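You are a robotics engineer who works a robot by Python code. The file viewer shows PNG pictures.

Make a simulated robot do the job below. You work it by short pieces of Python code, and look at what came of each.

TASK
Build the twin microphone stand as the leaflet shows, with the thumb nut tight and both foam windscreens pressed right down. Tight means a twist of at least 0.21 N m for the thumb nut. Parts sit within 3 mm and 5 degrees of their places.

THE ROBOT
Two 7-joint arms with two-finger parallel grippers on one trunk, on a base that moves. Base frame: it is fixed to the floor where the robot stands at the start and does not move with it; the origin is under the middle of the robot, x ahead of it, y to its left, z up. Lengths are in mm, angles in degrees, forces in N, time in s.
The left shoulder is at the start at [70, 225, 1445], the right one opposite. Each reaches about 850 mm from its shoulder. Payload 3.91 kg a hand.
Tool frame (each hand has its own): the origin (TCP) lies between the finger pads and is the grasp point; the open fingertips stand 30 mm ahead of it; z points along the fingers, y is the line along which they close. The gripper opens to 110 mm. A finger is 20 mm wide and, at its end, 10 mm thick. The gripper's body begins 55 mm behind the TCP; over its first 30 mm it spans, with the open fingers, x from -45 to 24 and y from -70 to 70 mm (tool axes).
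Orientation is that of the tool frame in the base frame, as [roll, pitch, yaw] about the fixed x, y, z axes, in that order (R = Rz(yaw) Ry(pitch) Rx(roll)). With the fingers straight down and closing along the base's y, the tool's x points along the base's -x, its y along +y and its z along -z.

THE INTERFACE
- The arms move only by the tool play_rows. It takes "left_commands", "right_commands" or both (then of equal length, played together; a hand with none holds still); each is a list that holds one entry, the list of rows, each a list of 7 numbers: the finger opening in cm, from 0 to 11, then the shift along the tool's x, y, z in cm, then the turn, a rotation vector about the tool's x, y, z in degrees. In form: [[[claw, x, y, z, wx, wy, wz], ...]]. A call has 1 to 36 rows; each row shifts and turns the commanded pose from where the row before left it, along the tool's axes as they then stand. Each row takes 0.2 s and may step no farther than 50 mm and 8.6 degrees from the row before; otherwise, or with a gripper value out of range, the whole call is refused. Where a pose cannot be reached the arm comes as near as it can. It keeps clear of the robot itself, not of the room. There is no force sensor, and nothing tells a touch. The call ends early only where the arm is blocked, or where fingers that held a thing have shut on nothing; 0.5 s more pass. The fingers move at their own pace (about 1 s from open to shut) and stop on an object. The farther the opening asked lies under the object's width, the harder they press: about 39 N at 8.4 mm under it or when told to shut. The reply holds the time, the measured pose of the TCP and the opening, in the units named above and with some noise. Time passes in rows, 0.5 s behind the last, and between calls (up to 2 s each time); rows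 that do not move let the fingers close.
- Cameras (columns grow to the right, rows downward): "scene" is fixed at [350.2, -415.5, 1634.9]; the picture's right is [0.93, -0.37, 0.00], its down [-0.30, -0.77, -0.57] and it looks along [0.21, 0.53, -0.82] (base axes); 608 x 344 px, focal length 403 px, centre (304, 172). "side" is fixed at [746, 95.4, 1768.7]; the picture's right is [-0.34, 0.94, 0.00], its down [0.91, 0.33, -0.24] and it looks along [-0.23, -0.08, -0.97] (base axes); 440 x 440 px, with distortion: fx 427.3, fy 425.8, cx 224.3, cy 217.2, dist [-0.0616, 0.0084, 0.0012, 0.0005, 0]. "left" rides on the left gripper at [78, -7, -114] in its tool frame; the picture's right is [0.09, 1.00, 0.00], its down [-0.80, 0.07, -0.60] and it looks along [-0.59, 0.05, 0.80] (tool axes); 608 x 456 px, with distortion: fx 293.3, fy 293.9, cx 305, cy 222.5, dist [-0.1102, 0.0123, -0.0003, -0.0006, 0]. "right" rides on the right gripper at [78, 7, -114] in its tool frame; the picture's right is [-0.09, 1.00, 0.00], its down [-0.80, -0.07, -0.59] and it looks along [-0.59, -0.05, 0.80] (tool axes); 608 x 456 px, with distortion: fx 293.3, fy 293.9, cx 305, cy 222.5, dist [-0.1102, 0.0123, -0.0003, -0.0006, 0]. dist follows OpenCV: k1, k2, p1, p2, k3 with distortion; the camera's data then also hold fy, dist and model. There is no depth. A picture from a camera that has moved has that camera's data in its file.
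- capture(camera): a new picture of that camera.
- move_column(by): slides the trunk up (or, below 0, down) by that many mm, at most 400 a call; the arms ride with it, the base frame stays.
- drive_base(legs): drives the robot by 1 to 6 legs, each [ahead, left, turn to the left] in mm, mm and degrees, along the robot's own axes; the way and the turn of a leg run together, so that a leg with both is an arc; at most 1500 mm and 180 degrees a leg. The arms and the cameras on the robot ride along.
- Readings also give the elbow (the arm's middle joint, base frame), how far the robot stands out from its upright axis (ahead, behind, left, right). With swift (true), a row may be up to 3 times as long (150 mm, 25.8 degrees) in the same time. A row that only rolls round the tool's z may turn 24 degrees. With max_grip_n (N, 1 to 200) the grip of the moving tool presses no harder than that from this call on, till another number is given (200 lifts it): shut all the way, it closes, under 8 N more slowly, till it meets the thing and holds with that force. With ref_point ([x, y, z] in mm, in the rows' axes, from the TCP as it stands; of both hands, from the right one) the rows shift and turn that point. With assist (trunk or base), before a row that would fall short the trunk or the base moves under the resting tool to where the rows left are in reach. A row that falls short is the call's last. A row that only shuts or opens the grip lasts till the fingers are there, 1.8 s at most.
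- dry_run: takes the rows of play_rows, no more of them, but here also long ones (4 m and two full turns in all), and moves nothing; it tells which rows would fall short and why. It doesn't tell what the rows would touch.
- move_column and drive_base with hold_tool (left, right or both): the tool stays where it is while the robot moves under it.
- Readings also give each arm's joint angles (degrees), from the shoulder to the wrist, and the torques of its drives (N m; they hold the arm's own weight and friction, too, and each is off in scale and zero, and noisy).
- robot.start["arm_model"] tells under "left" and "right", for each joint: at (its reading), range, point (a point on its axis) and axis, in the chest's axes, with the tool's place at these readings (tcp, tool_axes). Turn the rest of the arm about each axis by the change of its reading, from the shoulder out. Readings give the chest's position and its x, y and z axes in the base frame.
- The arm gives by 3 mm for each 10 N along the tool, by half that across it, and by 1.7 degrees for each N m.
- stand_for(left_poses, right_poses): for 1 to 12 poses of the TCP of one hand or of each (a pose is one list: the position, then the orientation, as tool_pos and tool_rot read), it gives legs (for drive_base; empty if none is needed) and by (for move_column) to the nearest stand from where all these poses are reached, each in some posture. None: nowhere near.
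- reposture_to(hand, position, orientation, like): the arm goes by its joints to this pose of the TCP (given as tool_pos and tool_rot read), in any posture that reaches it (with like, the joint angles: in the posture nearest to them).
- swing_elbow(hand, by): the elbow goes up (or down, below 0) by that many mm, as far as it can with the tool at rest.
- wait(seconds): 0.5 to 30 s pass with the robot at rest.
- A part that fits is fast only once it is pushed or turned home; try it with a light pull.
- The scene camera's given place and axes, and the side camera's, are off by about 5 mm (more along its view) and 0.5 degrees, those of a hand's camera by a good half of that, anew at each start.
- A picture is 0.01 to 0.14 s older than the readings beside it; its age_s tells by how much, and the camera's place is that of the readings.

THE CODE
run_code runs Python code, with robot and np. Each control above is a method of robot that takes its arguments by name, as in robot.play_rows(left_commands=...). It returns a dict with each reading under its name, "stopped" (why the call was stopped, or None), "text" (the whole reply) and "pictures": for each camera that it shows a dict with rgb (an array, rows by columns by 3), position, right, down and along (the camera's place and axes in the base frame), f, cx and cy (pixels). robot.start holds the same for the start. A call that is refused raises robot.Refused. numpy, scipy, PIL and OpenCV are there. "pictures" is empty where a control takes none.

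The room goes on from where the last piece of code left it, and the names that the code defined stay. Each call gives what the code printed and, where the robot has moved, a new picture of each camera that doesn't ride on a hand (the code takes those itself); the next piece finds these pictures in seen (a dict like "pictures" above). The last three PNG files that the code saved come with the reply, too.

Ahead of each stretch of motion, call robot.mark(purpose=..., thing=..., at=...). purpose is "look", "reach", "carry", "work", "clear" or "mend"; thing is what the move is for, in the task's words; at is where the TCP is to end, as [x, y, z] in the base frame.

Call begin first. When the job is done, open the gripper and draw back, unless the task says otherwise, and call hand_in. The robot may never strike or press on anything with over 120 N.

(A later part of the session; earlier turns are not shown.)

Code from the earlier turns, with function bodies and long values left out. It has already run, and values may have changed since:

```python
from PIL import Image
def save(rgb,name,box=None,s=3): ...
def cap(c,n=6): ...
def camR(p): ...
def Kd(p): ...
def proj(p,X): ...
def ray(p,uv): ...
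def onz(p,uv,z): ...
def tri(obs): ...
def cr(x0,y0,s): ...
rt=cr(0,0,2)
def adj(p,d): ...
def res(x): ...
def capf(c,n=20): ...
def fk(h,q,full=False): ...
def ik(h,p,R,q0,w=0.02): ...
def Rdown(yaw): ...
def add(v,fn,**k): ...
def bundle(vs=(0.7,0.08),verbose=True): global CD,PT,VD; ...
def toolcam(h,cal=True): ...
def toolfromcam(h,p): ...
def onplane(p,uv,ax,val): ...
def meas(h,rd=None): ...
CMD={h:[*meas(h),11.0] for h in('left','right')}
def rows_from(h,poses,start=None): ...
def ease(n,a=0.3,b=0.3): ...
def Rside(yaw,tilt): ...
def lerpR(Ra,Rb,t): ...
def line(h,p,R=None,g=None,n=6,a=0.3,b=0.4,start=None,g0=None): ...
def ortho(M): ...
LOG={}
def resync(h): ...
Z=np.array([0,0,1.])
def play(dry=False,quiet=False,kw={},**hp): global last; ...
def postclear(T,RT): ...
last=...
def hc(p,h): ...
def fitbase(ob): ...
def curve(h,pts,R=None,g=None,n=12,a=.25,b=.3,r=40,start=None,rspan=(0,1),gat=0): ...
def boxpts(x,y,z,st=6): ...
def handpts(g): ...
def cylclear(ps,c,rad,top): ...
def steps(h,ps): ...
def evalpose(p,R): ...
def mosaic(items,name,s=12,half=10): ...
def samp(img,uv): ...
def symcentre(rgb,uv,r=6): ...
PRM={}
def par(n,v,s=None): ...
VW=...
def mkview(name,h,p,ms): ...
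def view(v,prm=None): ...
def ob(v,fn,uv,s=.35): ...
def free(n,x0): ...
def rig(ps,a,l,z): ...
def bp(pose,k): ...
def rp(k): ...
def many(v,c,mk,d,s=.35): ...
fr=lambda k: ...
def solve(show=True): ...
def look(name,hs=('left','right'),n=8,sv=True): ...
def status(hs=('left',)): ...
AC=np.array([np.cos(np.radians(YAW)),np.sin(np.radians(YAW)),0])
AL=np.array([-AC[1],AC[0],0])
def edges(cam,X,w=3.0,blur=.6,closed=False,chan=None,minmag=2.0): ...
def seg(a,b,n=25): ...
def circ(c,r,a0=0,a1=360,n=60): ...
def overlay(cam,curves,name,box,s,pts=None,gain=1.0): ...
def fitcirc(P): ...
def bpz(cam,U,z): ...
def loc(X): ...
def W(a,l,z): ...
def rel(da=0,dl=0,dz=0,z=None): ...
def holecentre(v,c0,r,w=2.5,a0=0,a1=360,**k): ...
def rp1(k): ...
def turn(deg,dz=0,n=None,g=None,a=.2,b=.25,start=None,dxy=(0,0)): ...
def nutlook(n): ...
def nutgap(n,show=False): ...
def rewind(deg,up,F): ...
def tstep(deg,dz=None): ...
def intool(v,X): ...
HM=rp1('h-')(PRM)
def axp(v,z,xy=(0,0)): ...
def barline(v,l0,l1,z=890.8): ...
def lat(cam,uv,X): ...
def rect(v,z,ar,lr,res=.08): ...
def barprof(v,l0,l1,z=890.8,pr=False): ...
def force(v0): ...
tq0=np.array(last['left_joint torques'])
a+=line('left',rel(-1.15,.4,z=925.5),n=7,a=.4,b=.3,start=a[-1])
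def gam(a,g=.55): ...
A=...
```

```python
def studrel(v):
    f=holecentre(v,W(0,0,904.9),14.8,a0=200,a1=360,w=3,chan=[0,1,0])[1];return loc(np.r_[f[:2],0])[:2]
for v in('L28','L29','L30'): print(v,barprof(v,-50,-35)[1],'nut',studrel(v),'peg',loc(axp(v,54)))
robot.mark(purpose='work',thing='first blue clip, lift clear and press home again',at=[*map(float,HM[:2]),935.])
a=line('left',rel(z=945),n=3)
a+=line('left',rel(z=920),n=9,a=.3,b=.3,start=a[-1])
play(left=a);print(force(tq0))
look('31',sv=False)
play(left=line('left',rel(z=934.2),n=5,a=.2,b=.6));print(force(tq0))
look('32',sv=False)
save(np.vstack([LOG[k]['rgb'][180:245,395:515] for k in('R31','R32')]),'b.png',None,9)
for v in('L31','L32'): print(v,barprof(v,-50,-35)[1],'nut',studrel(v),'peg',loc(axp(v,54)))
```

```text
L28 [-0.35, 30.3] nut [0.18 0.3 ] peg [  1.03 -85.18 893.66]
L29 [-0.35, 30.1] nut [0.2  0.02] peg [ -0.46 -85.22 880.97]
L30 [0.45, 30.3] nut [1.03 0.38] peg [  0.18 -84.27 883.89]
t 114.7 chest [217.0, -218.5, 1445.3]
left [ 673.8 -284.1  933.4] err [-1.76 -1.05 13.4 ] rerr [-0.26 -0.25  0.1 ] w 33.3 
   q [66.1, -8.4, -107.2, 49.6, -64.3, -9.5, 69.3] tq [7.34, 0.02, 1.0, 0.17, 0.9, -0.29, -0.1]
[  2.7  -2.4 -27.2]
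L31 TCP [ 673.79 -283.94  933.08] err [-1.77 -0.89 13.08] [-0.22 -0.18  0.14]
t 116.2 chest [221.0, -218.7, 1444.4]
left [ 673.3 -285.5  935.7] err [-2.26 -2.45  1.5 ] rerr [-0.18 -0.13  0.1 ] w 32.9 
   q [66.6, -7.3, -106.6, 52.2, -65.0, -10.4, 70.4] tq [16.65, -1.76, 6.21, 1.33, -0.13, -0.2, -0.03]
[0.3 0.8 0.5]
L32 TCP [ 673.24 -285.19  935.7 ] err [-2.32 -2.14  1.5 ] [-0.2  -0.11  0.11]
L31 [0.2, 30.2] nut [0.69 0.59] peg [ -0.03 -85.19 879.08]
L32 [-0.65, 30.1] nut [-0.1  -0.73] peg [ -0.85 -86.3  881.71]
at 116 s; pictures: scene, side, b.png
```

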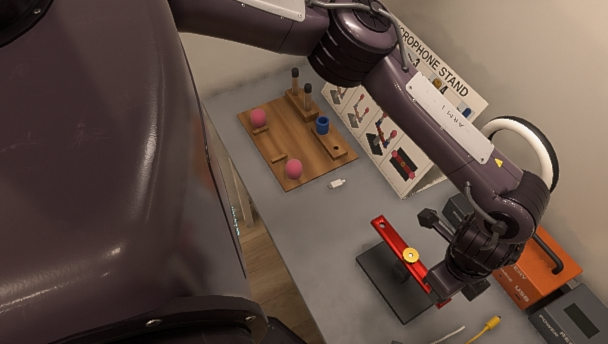

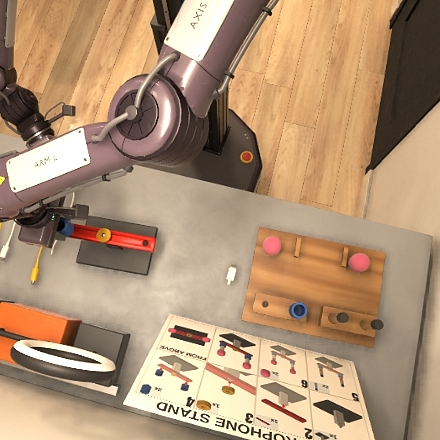

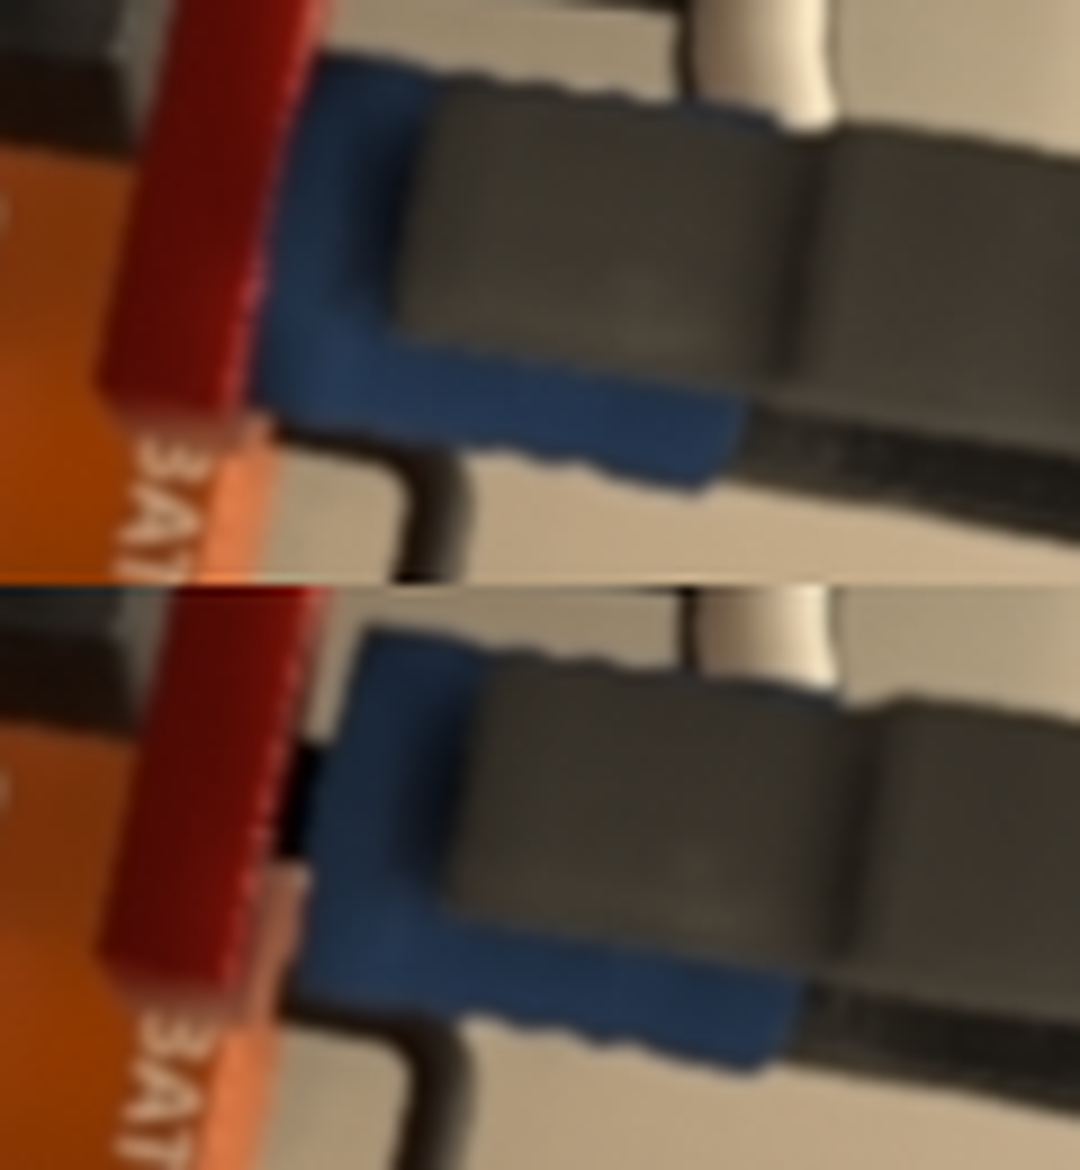

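```python
a=line('left',rel(z=943),n=3)
a+=line('left',rel(z=923.5),n=8,a=.3,b=.3,start=a[-1])
play(left=a);print(force(tq0))
look('33',sv=False)
play(left=line('left',rel(z=929.2),n=2));print(force(tq0))
look('34',sv=False)
play(left=[tuple(CMD['left'])]+line('left',rel(z=932.5),n=3),kw=dict(max_grip_n=3));print(force(tq0))
look('35',sv=False)
save(np.vstack([LOG[k]['rgb'][180:245,395:515] for k in('R33','R34','R35')]),'b.png',None,7)
for v in('L33','L34','L35'): print(v,barprof(v,-50,-35)[1],'nut',studrel(v),'peg',loc(axp(v,54)))
```

```text
t 118.5 chest [218.5, -218.4, 1445.9]
left [ 674.4 -283.3  933.3] err [-1.16 -0.25  9.8 ] rerr [-0.28 -0.15  0.  ] w 32.9 
   q [66.0, -8.0, -106.7, 50.1, -64.5, -10.0, 69.2] tq [9.91, -1.66, 2.89, 0.11, 0.89, -0.21, -0.12]
[  2.9  -3.7 -20.7]
L33 TCP [ 674.42 -283.22  933.12] err [-1.14 -0.17  9.62] [-0.23 -0.13 -0.01]
t 119.1 chest [220.7, -218.9, 1444.8]
left [ 674.6 -283.5  933.4] err [-0.96 -0.45  4.2 ] rerr [-0.31  0.05 -0.  ] w 32.9 
   q [66.1, -7.6, -106.5, 50.9, -64.7, -10.3, 69.5] tq [15.95, -1.69, 5.71, 0.98, 0.13, -0.31, -0.04]
[ 1.3  0.  -2.8]
L34 TCP [ 674.62 -283.43  933.22] err [-0.94 -0.38  4.02] [-0.22 -0.01 -0.02]
t 120.1 chest [220.3, -219.3, 1445.0]
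left [ 673.8 -284.5  934.3] err [-1.76 -1.45  1.8 ] rerr [-0.21  0.06 -0.  ] w 33.8 
   q [66.3, -7.6, -106.3, 51.3, -65.1, -10.5, 69.8] tq [16.39, -2.37, 6.25, 1.65, 0.0, -0.06, -0.02]
[-0.2  0.   0.2]
L35 TCP [ 673.6  -284.29  934.27] err [-1.96 -1.24  1.77] [-0.13  0.12 -0.02]
L33 [1.0, 30.2] nut [1.56 0.39] peg [  0.67 -84.59 879.12]
L34 [0.95, 30.3] nut [1.53 0.28] peg [  0.71 -84.81 879.22]
L35 [-0.2, 30.0] nut [0.36 0.34] peg [ -0.55 -85.37 880.27]
at 120 s; pictures: scene, side, b.png
```

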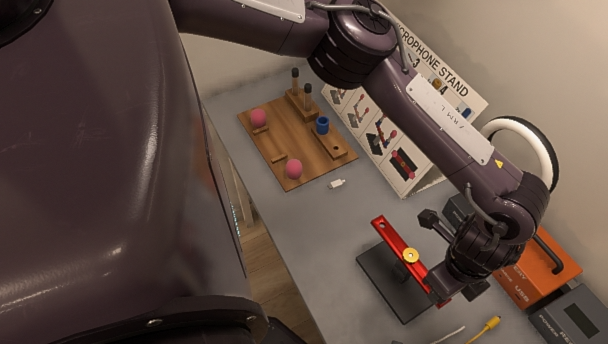

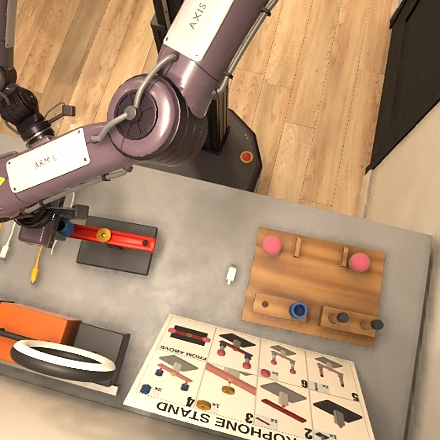

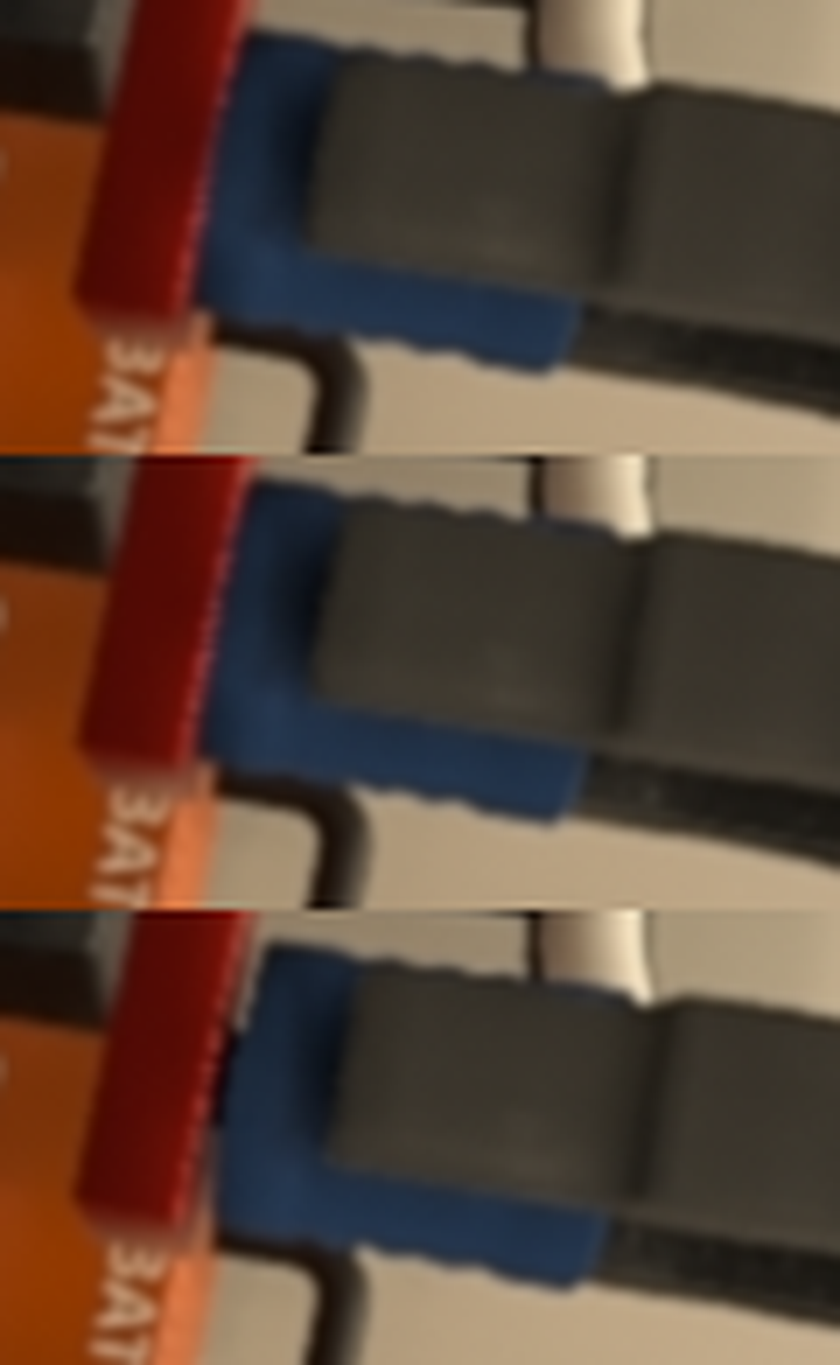

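```python
CB=np.array([662.8,234.5]);OFF=np.array([1.2,1.2])
robot.mark(purpose='carry',thing='first blue clip, set flush on the bar',at=[*map(float,HM[:2]),932.])
a=line('left',rel(.2,.3,z=928.5),n=2);a+=[(a[-1][0],a[-1][1],5.2)]
play(left=a,quiet=True,kw=dict(max_grip_n=200))
a=curve('left',[rel(z=1000),[*(CB+OFF),925],[*(CB+OFF),845.5]],n=22,a=.25,b=.35,r=[30,40]);steps('left',a)
print(cylclear(a,HM,17,931),cylclear(a,CB,17,844),cylclear(a,PRM['micA'],12,903).min())
a+=[(a[-1][0],a[-1][1],0.0)]
if play(dry=True,left=a):
    robot.mark(purpose='reach',thing='second blue microphone clip',at=[*map(float,CB),847.])
    play(left=a)
look('36')
uv,f=holecentre('L36',np.r_[VW['L36'][1]['T'][:2],843.3],12.4,chan=[0,0,1]);CT=intool('L36',[*f[:2],843.3]);print(uv,f,CT,last['left_elbow'],last['stands out'])
```

```text
left 22 max mm 39.93030252444571 deg 0.0
[  7.   7.  12.  34.  40.  66. 101. 139. 170. 201. 235. 270. 305. 341. 377. 410. 435. 443. 442. 441. 441. 441.] [434. 441. 451. 453. 423. 388. 354. 322. 292. 258. 220. 182. 145. 109.  79.  60.  45.  23.   8.   8.   8.   8.] 42.0
every row is in reach
t 127.5 chest [220.7, -216.4, 1445.3]
left [662.8 236.2 846.9] err [-1.2  0.5  1.4] rerr [-0.21  0.06 -0.  ] w 33.0 
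   q [59.8, 46.8, -115.7, 52.0, -38.7, 9.4, 24.6] tq [13.66, 6.42, 4.29, -0.85, -0.08, 0.09, -0.03]
L36 TCP [662.96 236.29 846.92] err [-1.04  0.59  1.42] [-0.18  0.01  0.02]
[305.9  204.32] [662.96 236.28  13.66   0.33] [ 0.01 -0.    3.62] [472.4, 212.1, 1327.7] [507.0, 265.0, 555.0, 377.0]
at 128 s; pictures: scene, side, left.png, right.png
```

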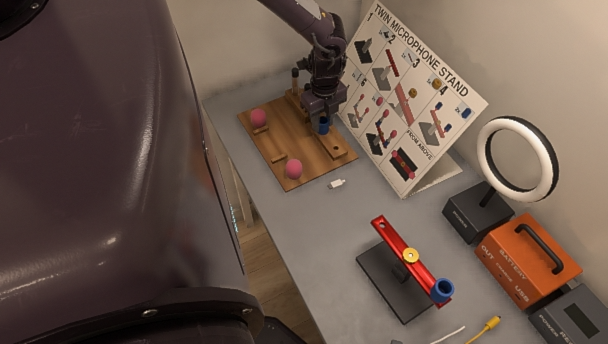

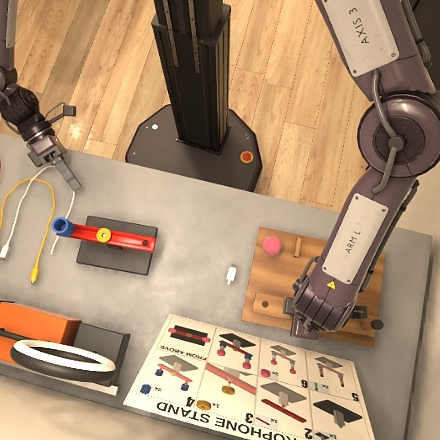

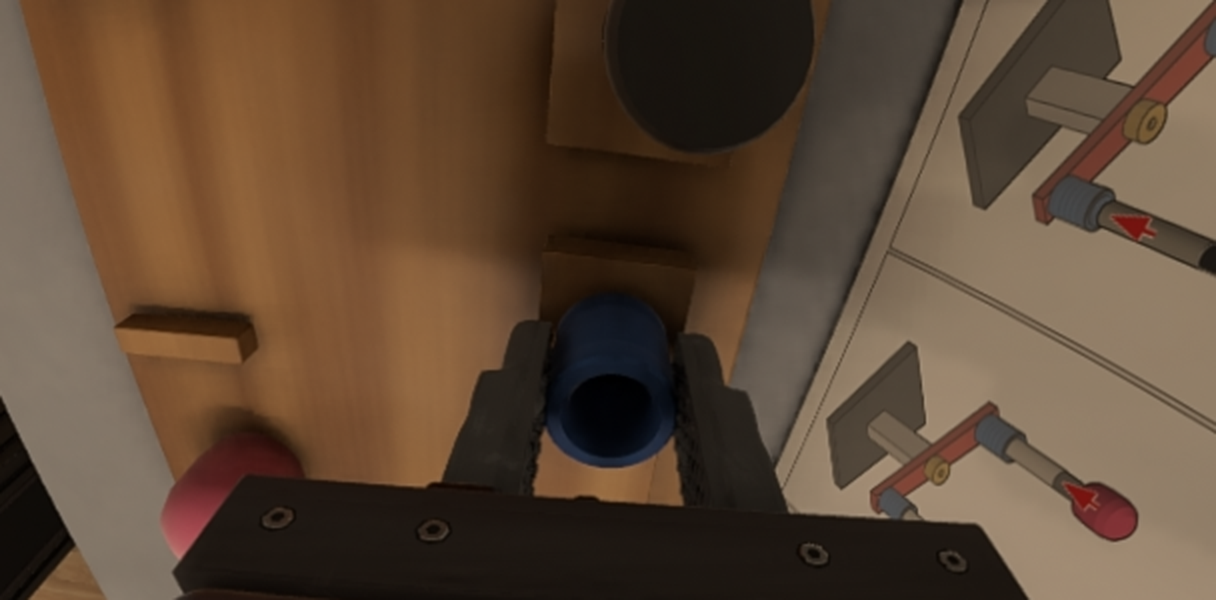

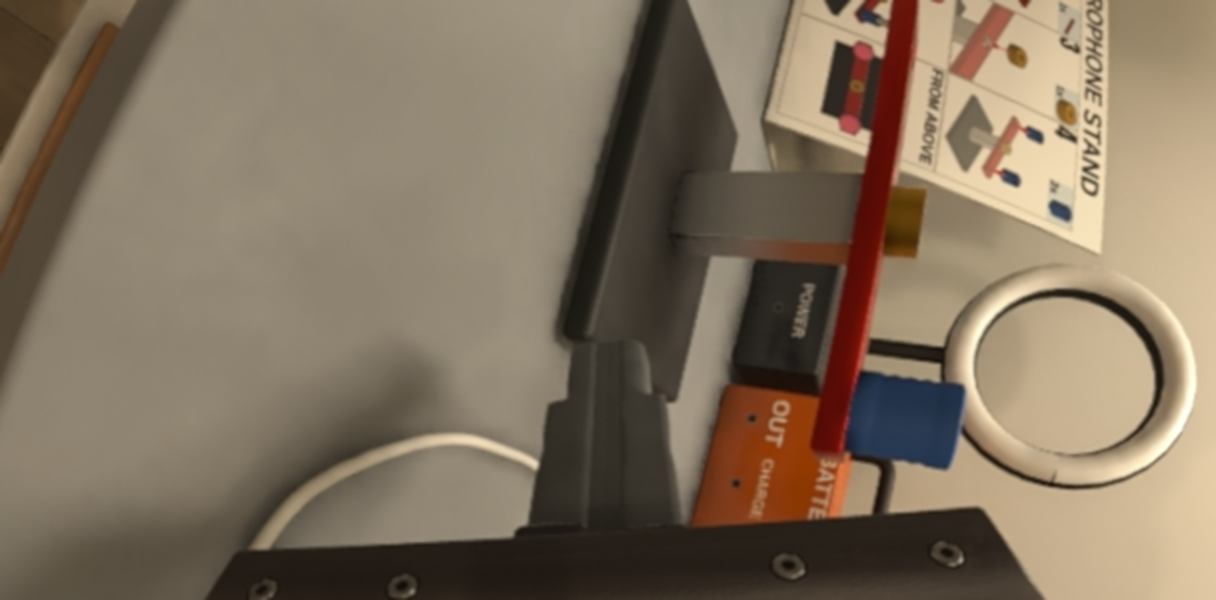

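```python
uv,f=holecentre('L36',axp('L36',3.6,(-2.3,0)),12.4,chan=[0,0,1]);CT=intool('L36',[*f[:2],axp('L36',3.6)[2]]);print(uv,f,CT)
for v,zb in(('L26',44),('L36',43)):
    uv,f=holecentre(v,axp(v,zb,(0 if v=='L26' else -2.3,0)),17,a0=45,a1=155,chan=[-1,0,1],w=3);P_=np.array(f[:2])+AL[:2]*(f[2]-17);print(v,intool(v,[*P_,axp(v,zb)[2]]),f[2:])
print(holecentre('L36',PRM['micA'],10,w=8,a0=170,a1=370)[1])
overlay(view('L36'),[circ(axp('L36',3.6,CT[:2]),12.4),circ(axp('L36',43,CT[:2]),17),circ(PRM['micA'],10)],'a.png',(260,0,420,240),5,gain=2)
```

```text
[305.46 209.15] [663.49 233.48  12.49   0.06] [-2.84  0.03  3.61]
L26 [-0.    0.24 44.  ] [16.85  0.06]
L36 [-2.82  0.01 43.01] [16.64  0.06]
[651.47 313.96   9.59   0.04]
at 128 s; pictures: a.png
```

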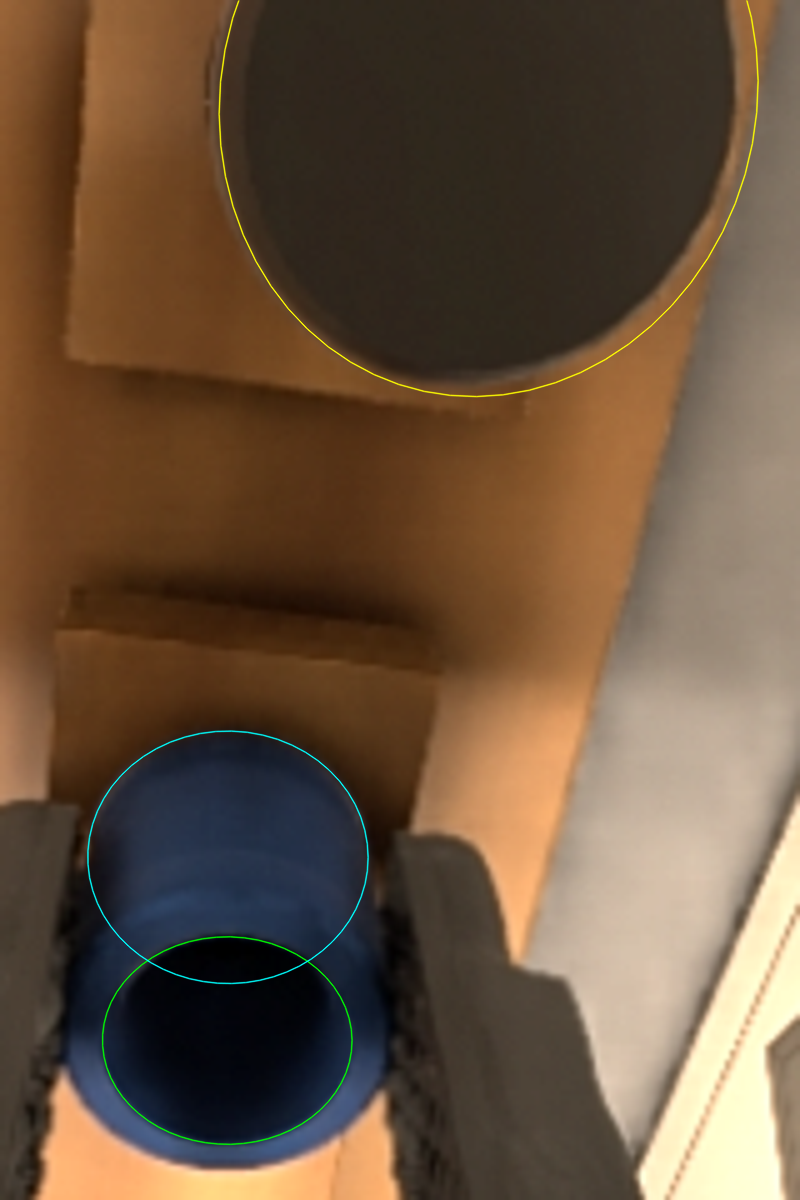

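```python
T2=W(0.3+1.5,85+2.7+.3,946)
a=curve('left',[CMD['left'][0]*[1,1,0]+Z*925,[655,60,980],T2*[1,1,0]+Z*980,T2],n=19,a=.3,b=.45,r=[45,60,22]);steps('left',a)
if play(dry=True,left=a):
    robot.mark(purpose='carry',thing='second blue clip, into the bar\'s left-hand hole',at=list(map(float,T2)))
    play(left=a)
look('37')
print(barprof('L37',97,102),'peg',loc(axp('L37',53,(-2.8,0))))
save(rect('L37',890.8,(-25,25),(70,115),.06),'a.png',None,1)
```

```text
left 19 max mm 35.69876322271462 deg 0.0
every row is in reach
t 132.2 chest [221.2, -218.3, 1444.6]
left [ 643.8 -115.   948.2] err [-2.03 -1.76  2.2 ] rerr [-0.31  0.05 -0.  ] w 33.0 
   q [69.9, 26.2, -107.5, 86.6, -62.1, -16.4, 68.9] tq [15.64, 1.34, 7.28, 2.16, 0.04, -0.04, -0.11]
L37 TCP [ 643.93 -114.85  948.16] err [-1.9  -1.6   2.16] [-0.25  0.06  0.01]
[[-0.35, 30.9], [-0.35, 29.5], [-0.4, 29.4]] peg [ -0.44  83.73 895.17]
at 132 s; pictures: scene, side, left.png, right.png, a.png
```

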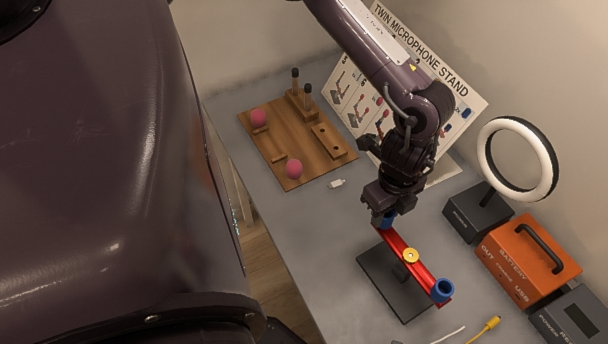

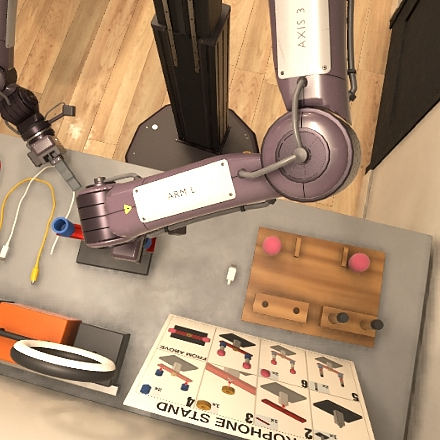

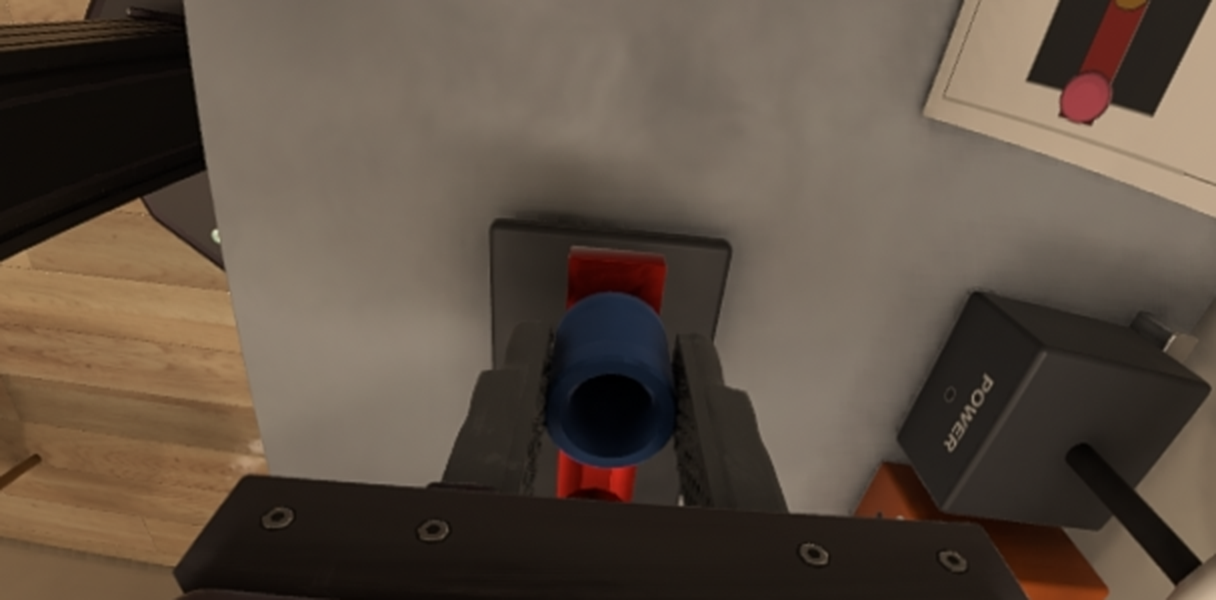

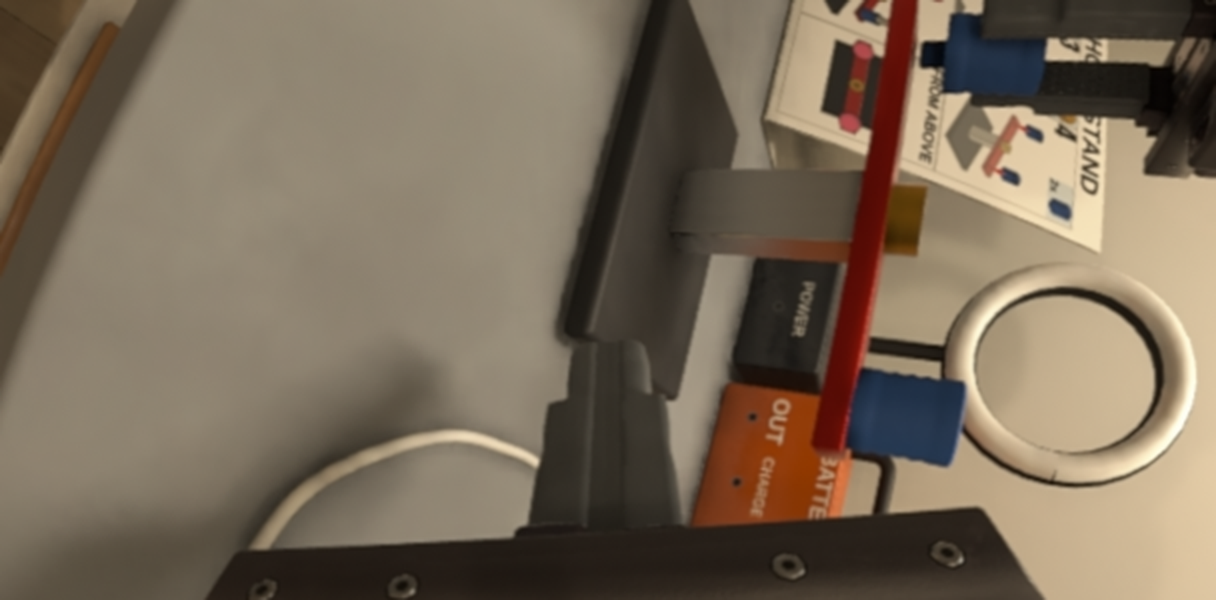

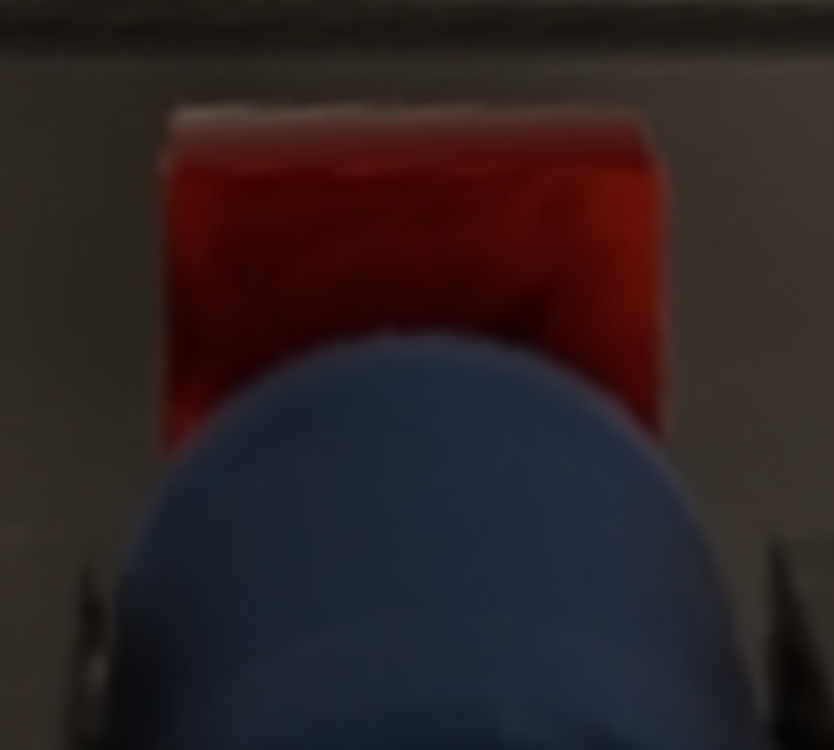

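```python
def sil(v,X,r,z0,z1,chan=None,w=3):
    """lateral offset and radius of an upright cylinder near X, from its outline in the right camera"""
    c=view(v);d=(np.array(X)-c['position'])*[1,1,0];u=d/np.linalg.norm(d);s_=np.cross(Z,u);out=[]
    for sg in(-1,1):
        A=np.r_[X[:2],z0]+s_*r*sg;E=edges(c,seg(A,A+Z*(z1-z0),15),w=w,chan=chan);out.append(np.median([lat(c,e,X)[0][0] for e in E]))
    return np.array([np.mean(out),(out[1]-out[0])/2]),np.array([s_@AC,s_@AL])
print('nut',sil('R37',W(.5,0,897),14.7,894,902,chan=[0,0,1]),'peg',sil('R37',W(0,85,900),5.7,898,903))
d=sil('R37',W(.5,0,897),14.7,894,902,chan=[0,0,1])[0][0]-sil('R37',W(0,85,900),5.7,898,903)[0][0];print('needed sideways',d)
if 0.1<d<2.0:
    tq0=np.array(last['left_joint torques'])
    dl=(1.5+d/.72)/2
    a=line('left',rel(.1,dl,-2),n=1);a+=line('left',rel(.1,dl,z=927.5),n=7,a=.3,b=.35,start=a[-1])
    play(left=a);print(force(tq0))
    look('38',sv=False)
    save(LOG['R38']['rgb'],'b.png',(425,0,545,70),9)
```

```text
nut (array([-0.15, 14.13]), array([-0.48,  0.88])) peg (array([-1.04,  5.67]), array([-0.66,  0.75]))
needed sideways 0.8955643306563528
t 134.0 chest [219.1, -218.5, 1445.8]
left [ 643.5 -113.3  934.4] err [-2.19 -1.42  6.9 ] rerr [-0.3  -0.05  0.  ] w 33.0 
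   q [68.4, 25.5, -108.0, 84.0, -60.4, -16.6, 67.1] tq [10.05, 1.52, 3.93, 1.07, 0.56, -0.17, -0.03]
[  0.9  -1.5 -16.6]
L38 TCP [ 643.58 -113.3   934.39] err [-2.11 -1.42  6.89] [-0.19 -0.09  0.02]
at 134 s; pictures: scene, side, b.png
```

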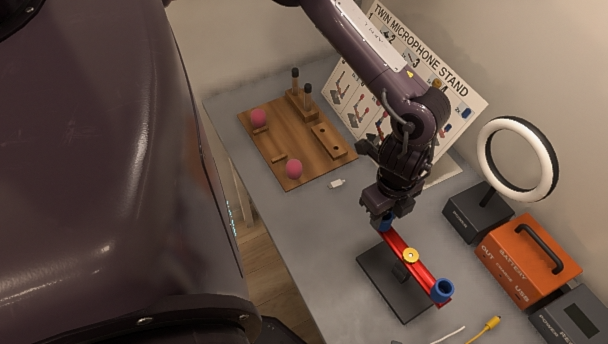

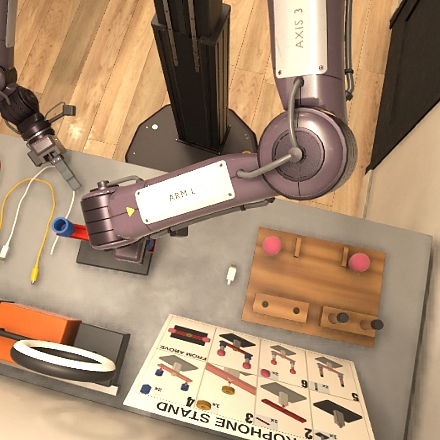

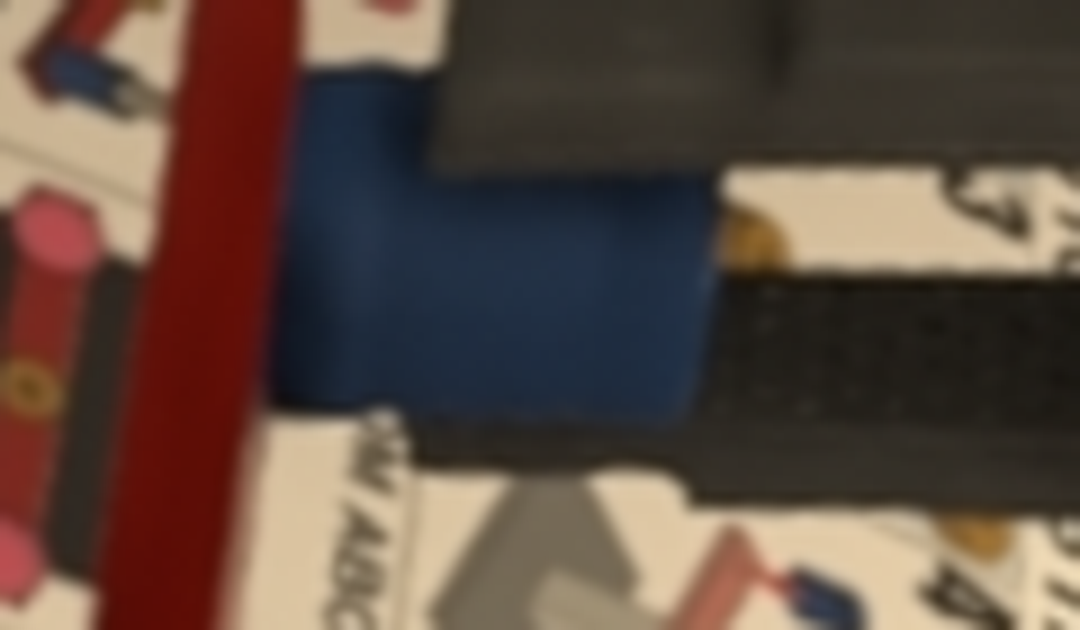

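```python
MA=np.array([651.7,313.3]);OFF=np.array([1.3,.3])
st=(rel(z=931),CMD['left'][1],5.2)
a=[st]+curve('left',[rel(z=995),[*(MA+OFF),975],[*(MA+OFF),941]],None,4.0,n=17,a=.25,b=.3,r=[30,30],start=st,gat=6);steps('left',a)
print(cylclear(a,W(0,85,0),17,931)[:8],cylclear(a,MA,11.5,903)[-6:])
o=np.array(last['chest position'])
for p in([*MA,893],[641.7,381.3,893],[641.7,381.3,960]):
    q,e=ik('left',np.array(p)-o,Rdown(100),np.array([59.8,46.8,-115.7,52.0,-38.7,9.4,24.6]));print(q.round(0),e,(fk('left',q,1)[2][3:6]+o).round(0).tolist())
if play(dry=True,left=a):
    robot.mark(purpose='reach',thing='first microphone',at=[*map(float,MA),941.])
    play(left=a)
look('39')
print(last['stands out'])
```

```text
left 18 max mm 38.60597330911158 deg 0.0
[  7.   7.   7.  21.  36.  57.  90. 126.] [77. 52. 42. 29. 16. 11.]
[  63.   54. -115.   49.  -42.   15.   16.] 0.0010371956552980152 [[451.0, 237.0, 1353.0], [650.0, 294.0, 1155.0], [652.0, 313.0, 1083.0]]
[  59.   49. -120.   30.  -39.   30.   11.] 0.013944426567686989 [[459.0, 221.0, 1331.0], [641.0, 344.0, 1148.0], [642.0, 381.0, 1083.0]]
[  70.   62. -114.   48.  -51.   19.    5.] 0.002038341490036049 [[430.0, 261.0, 1385.0], [644.0, 357.0, 1221.0], [642.0, 381.0, 1150.0]]
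every row is in reach
t 138.6 chest [220.1, -215.7, 1445.2]
left [652.4 314.  940.6] err [-0.6  0.4 -0.4] rerr [-0.28 -0.15  0.1 ] w 40.1 
   q [70.9, 62.8, -113.9, 62.1, -48.9, 10.0, 14.8] tq [12.38, 6.04, 5.58, -1.55, 0.0, -0.19, -0.06]
L39 TCP [652.22 314.12 940.63] err [-0.78  0.52 -0.37] [-0.23 -0.13  0.06]
[495.0, 265.0, 633.0, 377.0]
at 139 s; pictures: scene, side, left.png, right.png
```

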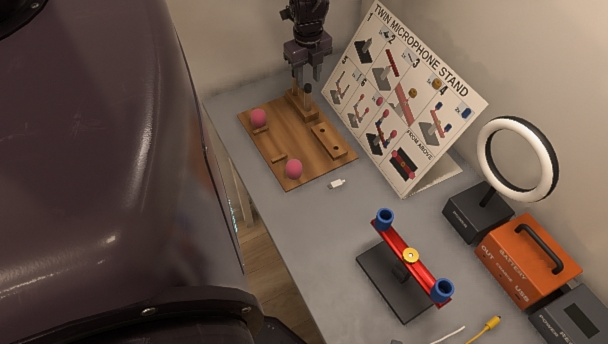

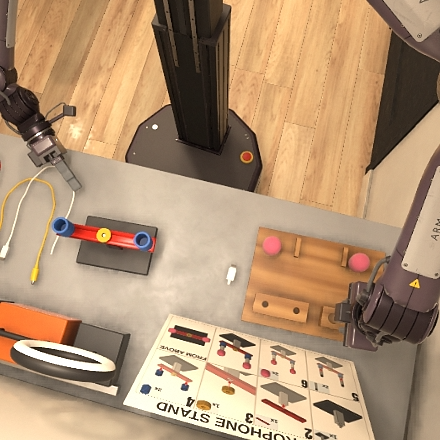

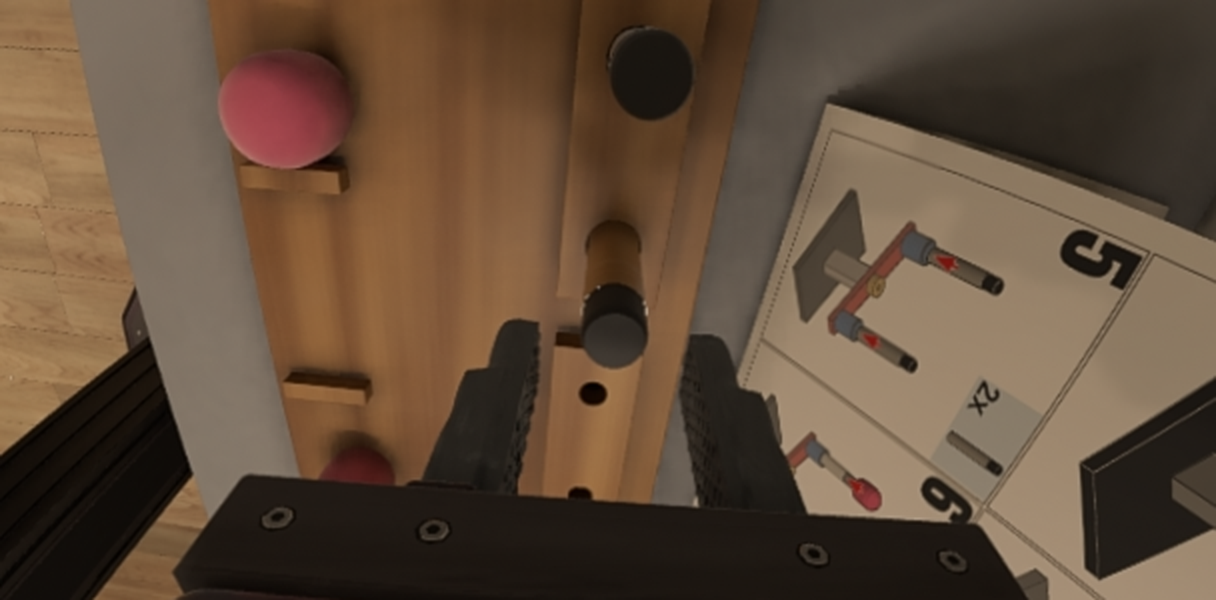

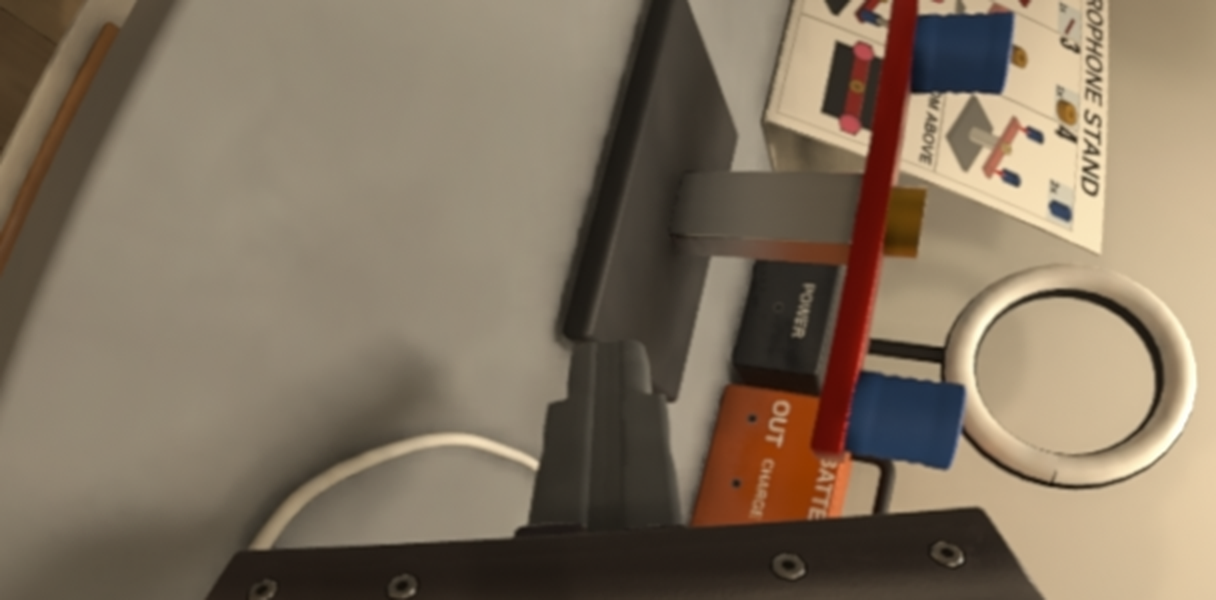

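```python
c=view('L39')
for z in(900,901.5,903):
    for k,u in(('A',rt(614,338)),('B',rt(652,73))):
        f=holecentre('L39',onz(c,u,z),9.3,w=2,a0=190,a1=370)[1];print(z,k,f,intool('L39',[*f[:2],z]))
fA=holecentre('L39',onz(c,rt(614,338),901.5),9.3,w=2,a0=190,a1=370)[1]
overlay(c,[circ([*fA[:2],901.5],fA[2]),circ([*fA[:2],880],11,0,200),circ([*fA[:2],814],11,0,200)],'a.png',(275,100,345,195),11,gain=2)
```

```text
900 A [653.2  313.97   9.3    0.09] [-0.14  0.88 40.63]
900 B [643.12 383.54   9.68   0.03] [70.11  3.1  40.33]
901.5 A [652.99 314.71   9.21   0.09] [ 0.61  0.8  39.13]
901.5 B [643.   383.61   9.6    0.03] [70.2   3.   38.83]
903 A [652.8 315.4   9.1   0.1] [ 1.32  0.74 37.62]
903 B [642.9  383.66   9.49   0.02] [70.26  2.91 37.33]
at 139 s; pictures: a.png
```

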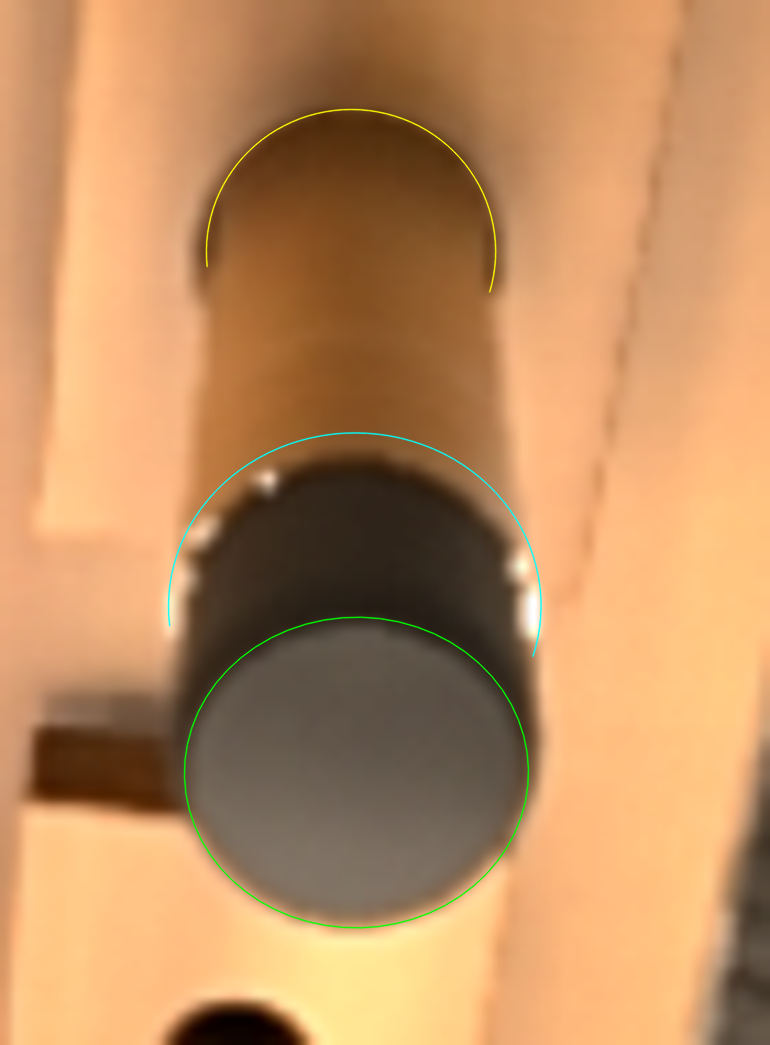

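```python
a=line('left',rel(.7,.4,z=889.5),n=5,a=.25,b=.55);a+=[(a[-1][0],a[-1][1],0.0)]
MAcmd=a[-1][0].copy()
robot.mark(purpose='reach',thing='first microphone',at=[*map(float,MA),890.])
play(left=a)
look('40',('left',),sv=False)
zt=VW['L40'][1]['T'][2]-901.5
f=holecentre('L40',axp('L40',zt),9.2,w=4,a0=190,a1=370)[1];MT=intool('L40',[*f[:2],901.5]);print(f,MT)
overlay(view('L40'),[circ(axp('L40',zt,MT[:2]),9.2),circ(axp('L40',zt+87.5,MT[:2]),11,0,200)],'a.png',(265,100,355,250),7,gain=2)
```

```text
t 140.9 chest [220.1, -216.0, 1445.2]
left [651.5 313.  889.8] err [-2.12 -1.11  0.3 ] rerr [-0.3  -0.05  0.1 ] w 20.3 
   q [62.6, 55.1, -113.6, 50.8, -42.9, 14.1, 15.1] tq [12.58, 6.72, 4.14, -2.08, -0.08, -0.14, -0.08]
L40 TCP [651.72 313.16 890.08] err [-1.9  -0.96  0.58] [-0.33 -0.03  0.09]
[651.59 313.17   9.14   0.06] [ -0.03  -0.13 -11.42]
at 141 s; pictures: scene, side, a.png
```

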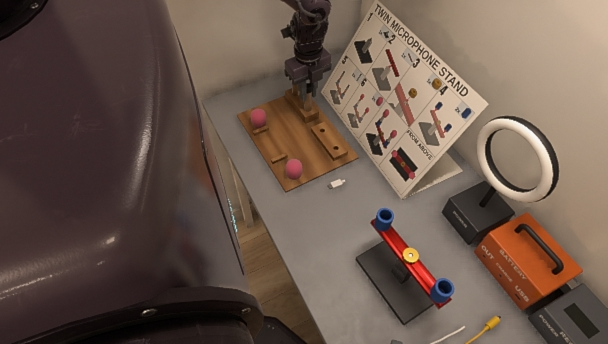

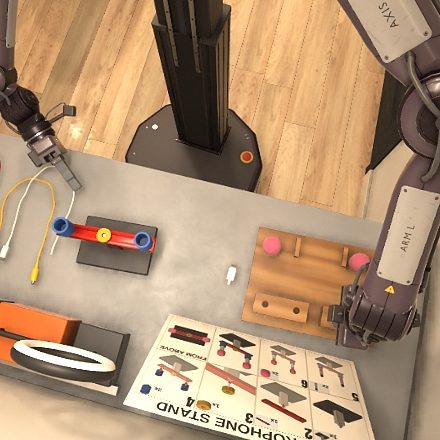

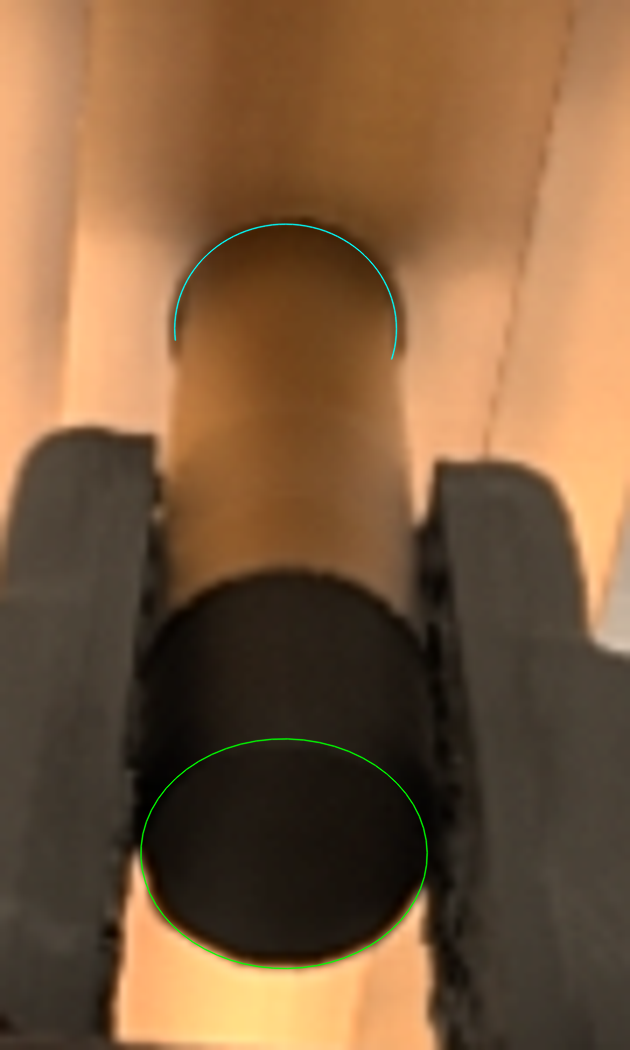

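```python
T1=W(1.7,-84.7,1042)
a=curve('left',[rel(z=985),[650,40,1068],T1*[1,1,0]+Z*1068,T1],n=25,a=.3,b=.35,r=[50,80,22]);steps('left',a)
if play(dry=True,left=a):
    robot.mark(purpose='carry',thing='first microphone, into the right-hand clip',at=list(map(float,T1)))
    play(left=a)
look('41')
save(LOG['L41']['rgb'],'a.png',(265,90,355,250),7)
```

```text
left 25 max mm 39.77484958765191 deg 0.0
every row is in reach
t 147.0 chest [221.2, -218.6, 1447.1]
left [ 674.2 -283.1 1043.7] err [-1.38  0.26  1.7 ] rerr [-0.2  -0.03  0.1 ] w 20.3 
   q [85.1, -3.4, -111.3, 71.9, -68.2, 1.5, 86.5] tq [17.24, 0.2, 7.68, -0.43, -0.04, -0.03, -0.11]
L41 TCP [ 673.99 -282.93 1043.74] err [-1.59  0.43  1.74] [-0.23  0.01  0.08]
at 147 s; pictures: scene, side, left.png, right.png, a.png
```

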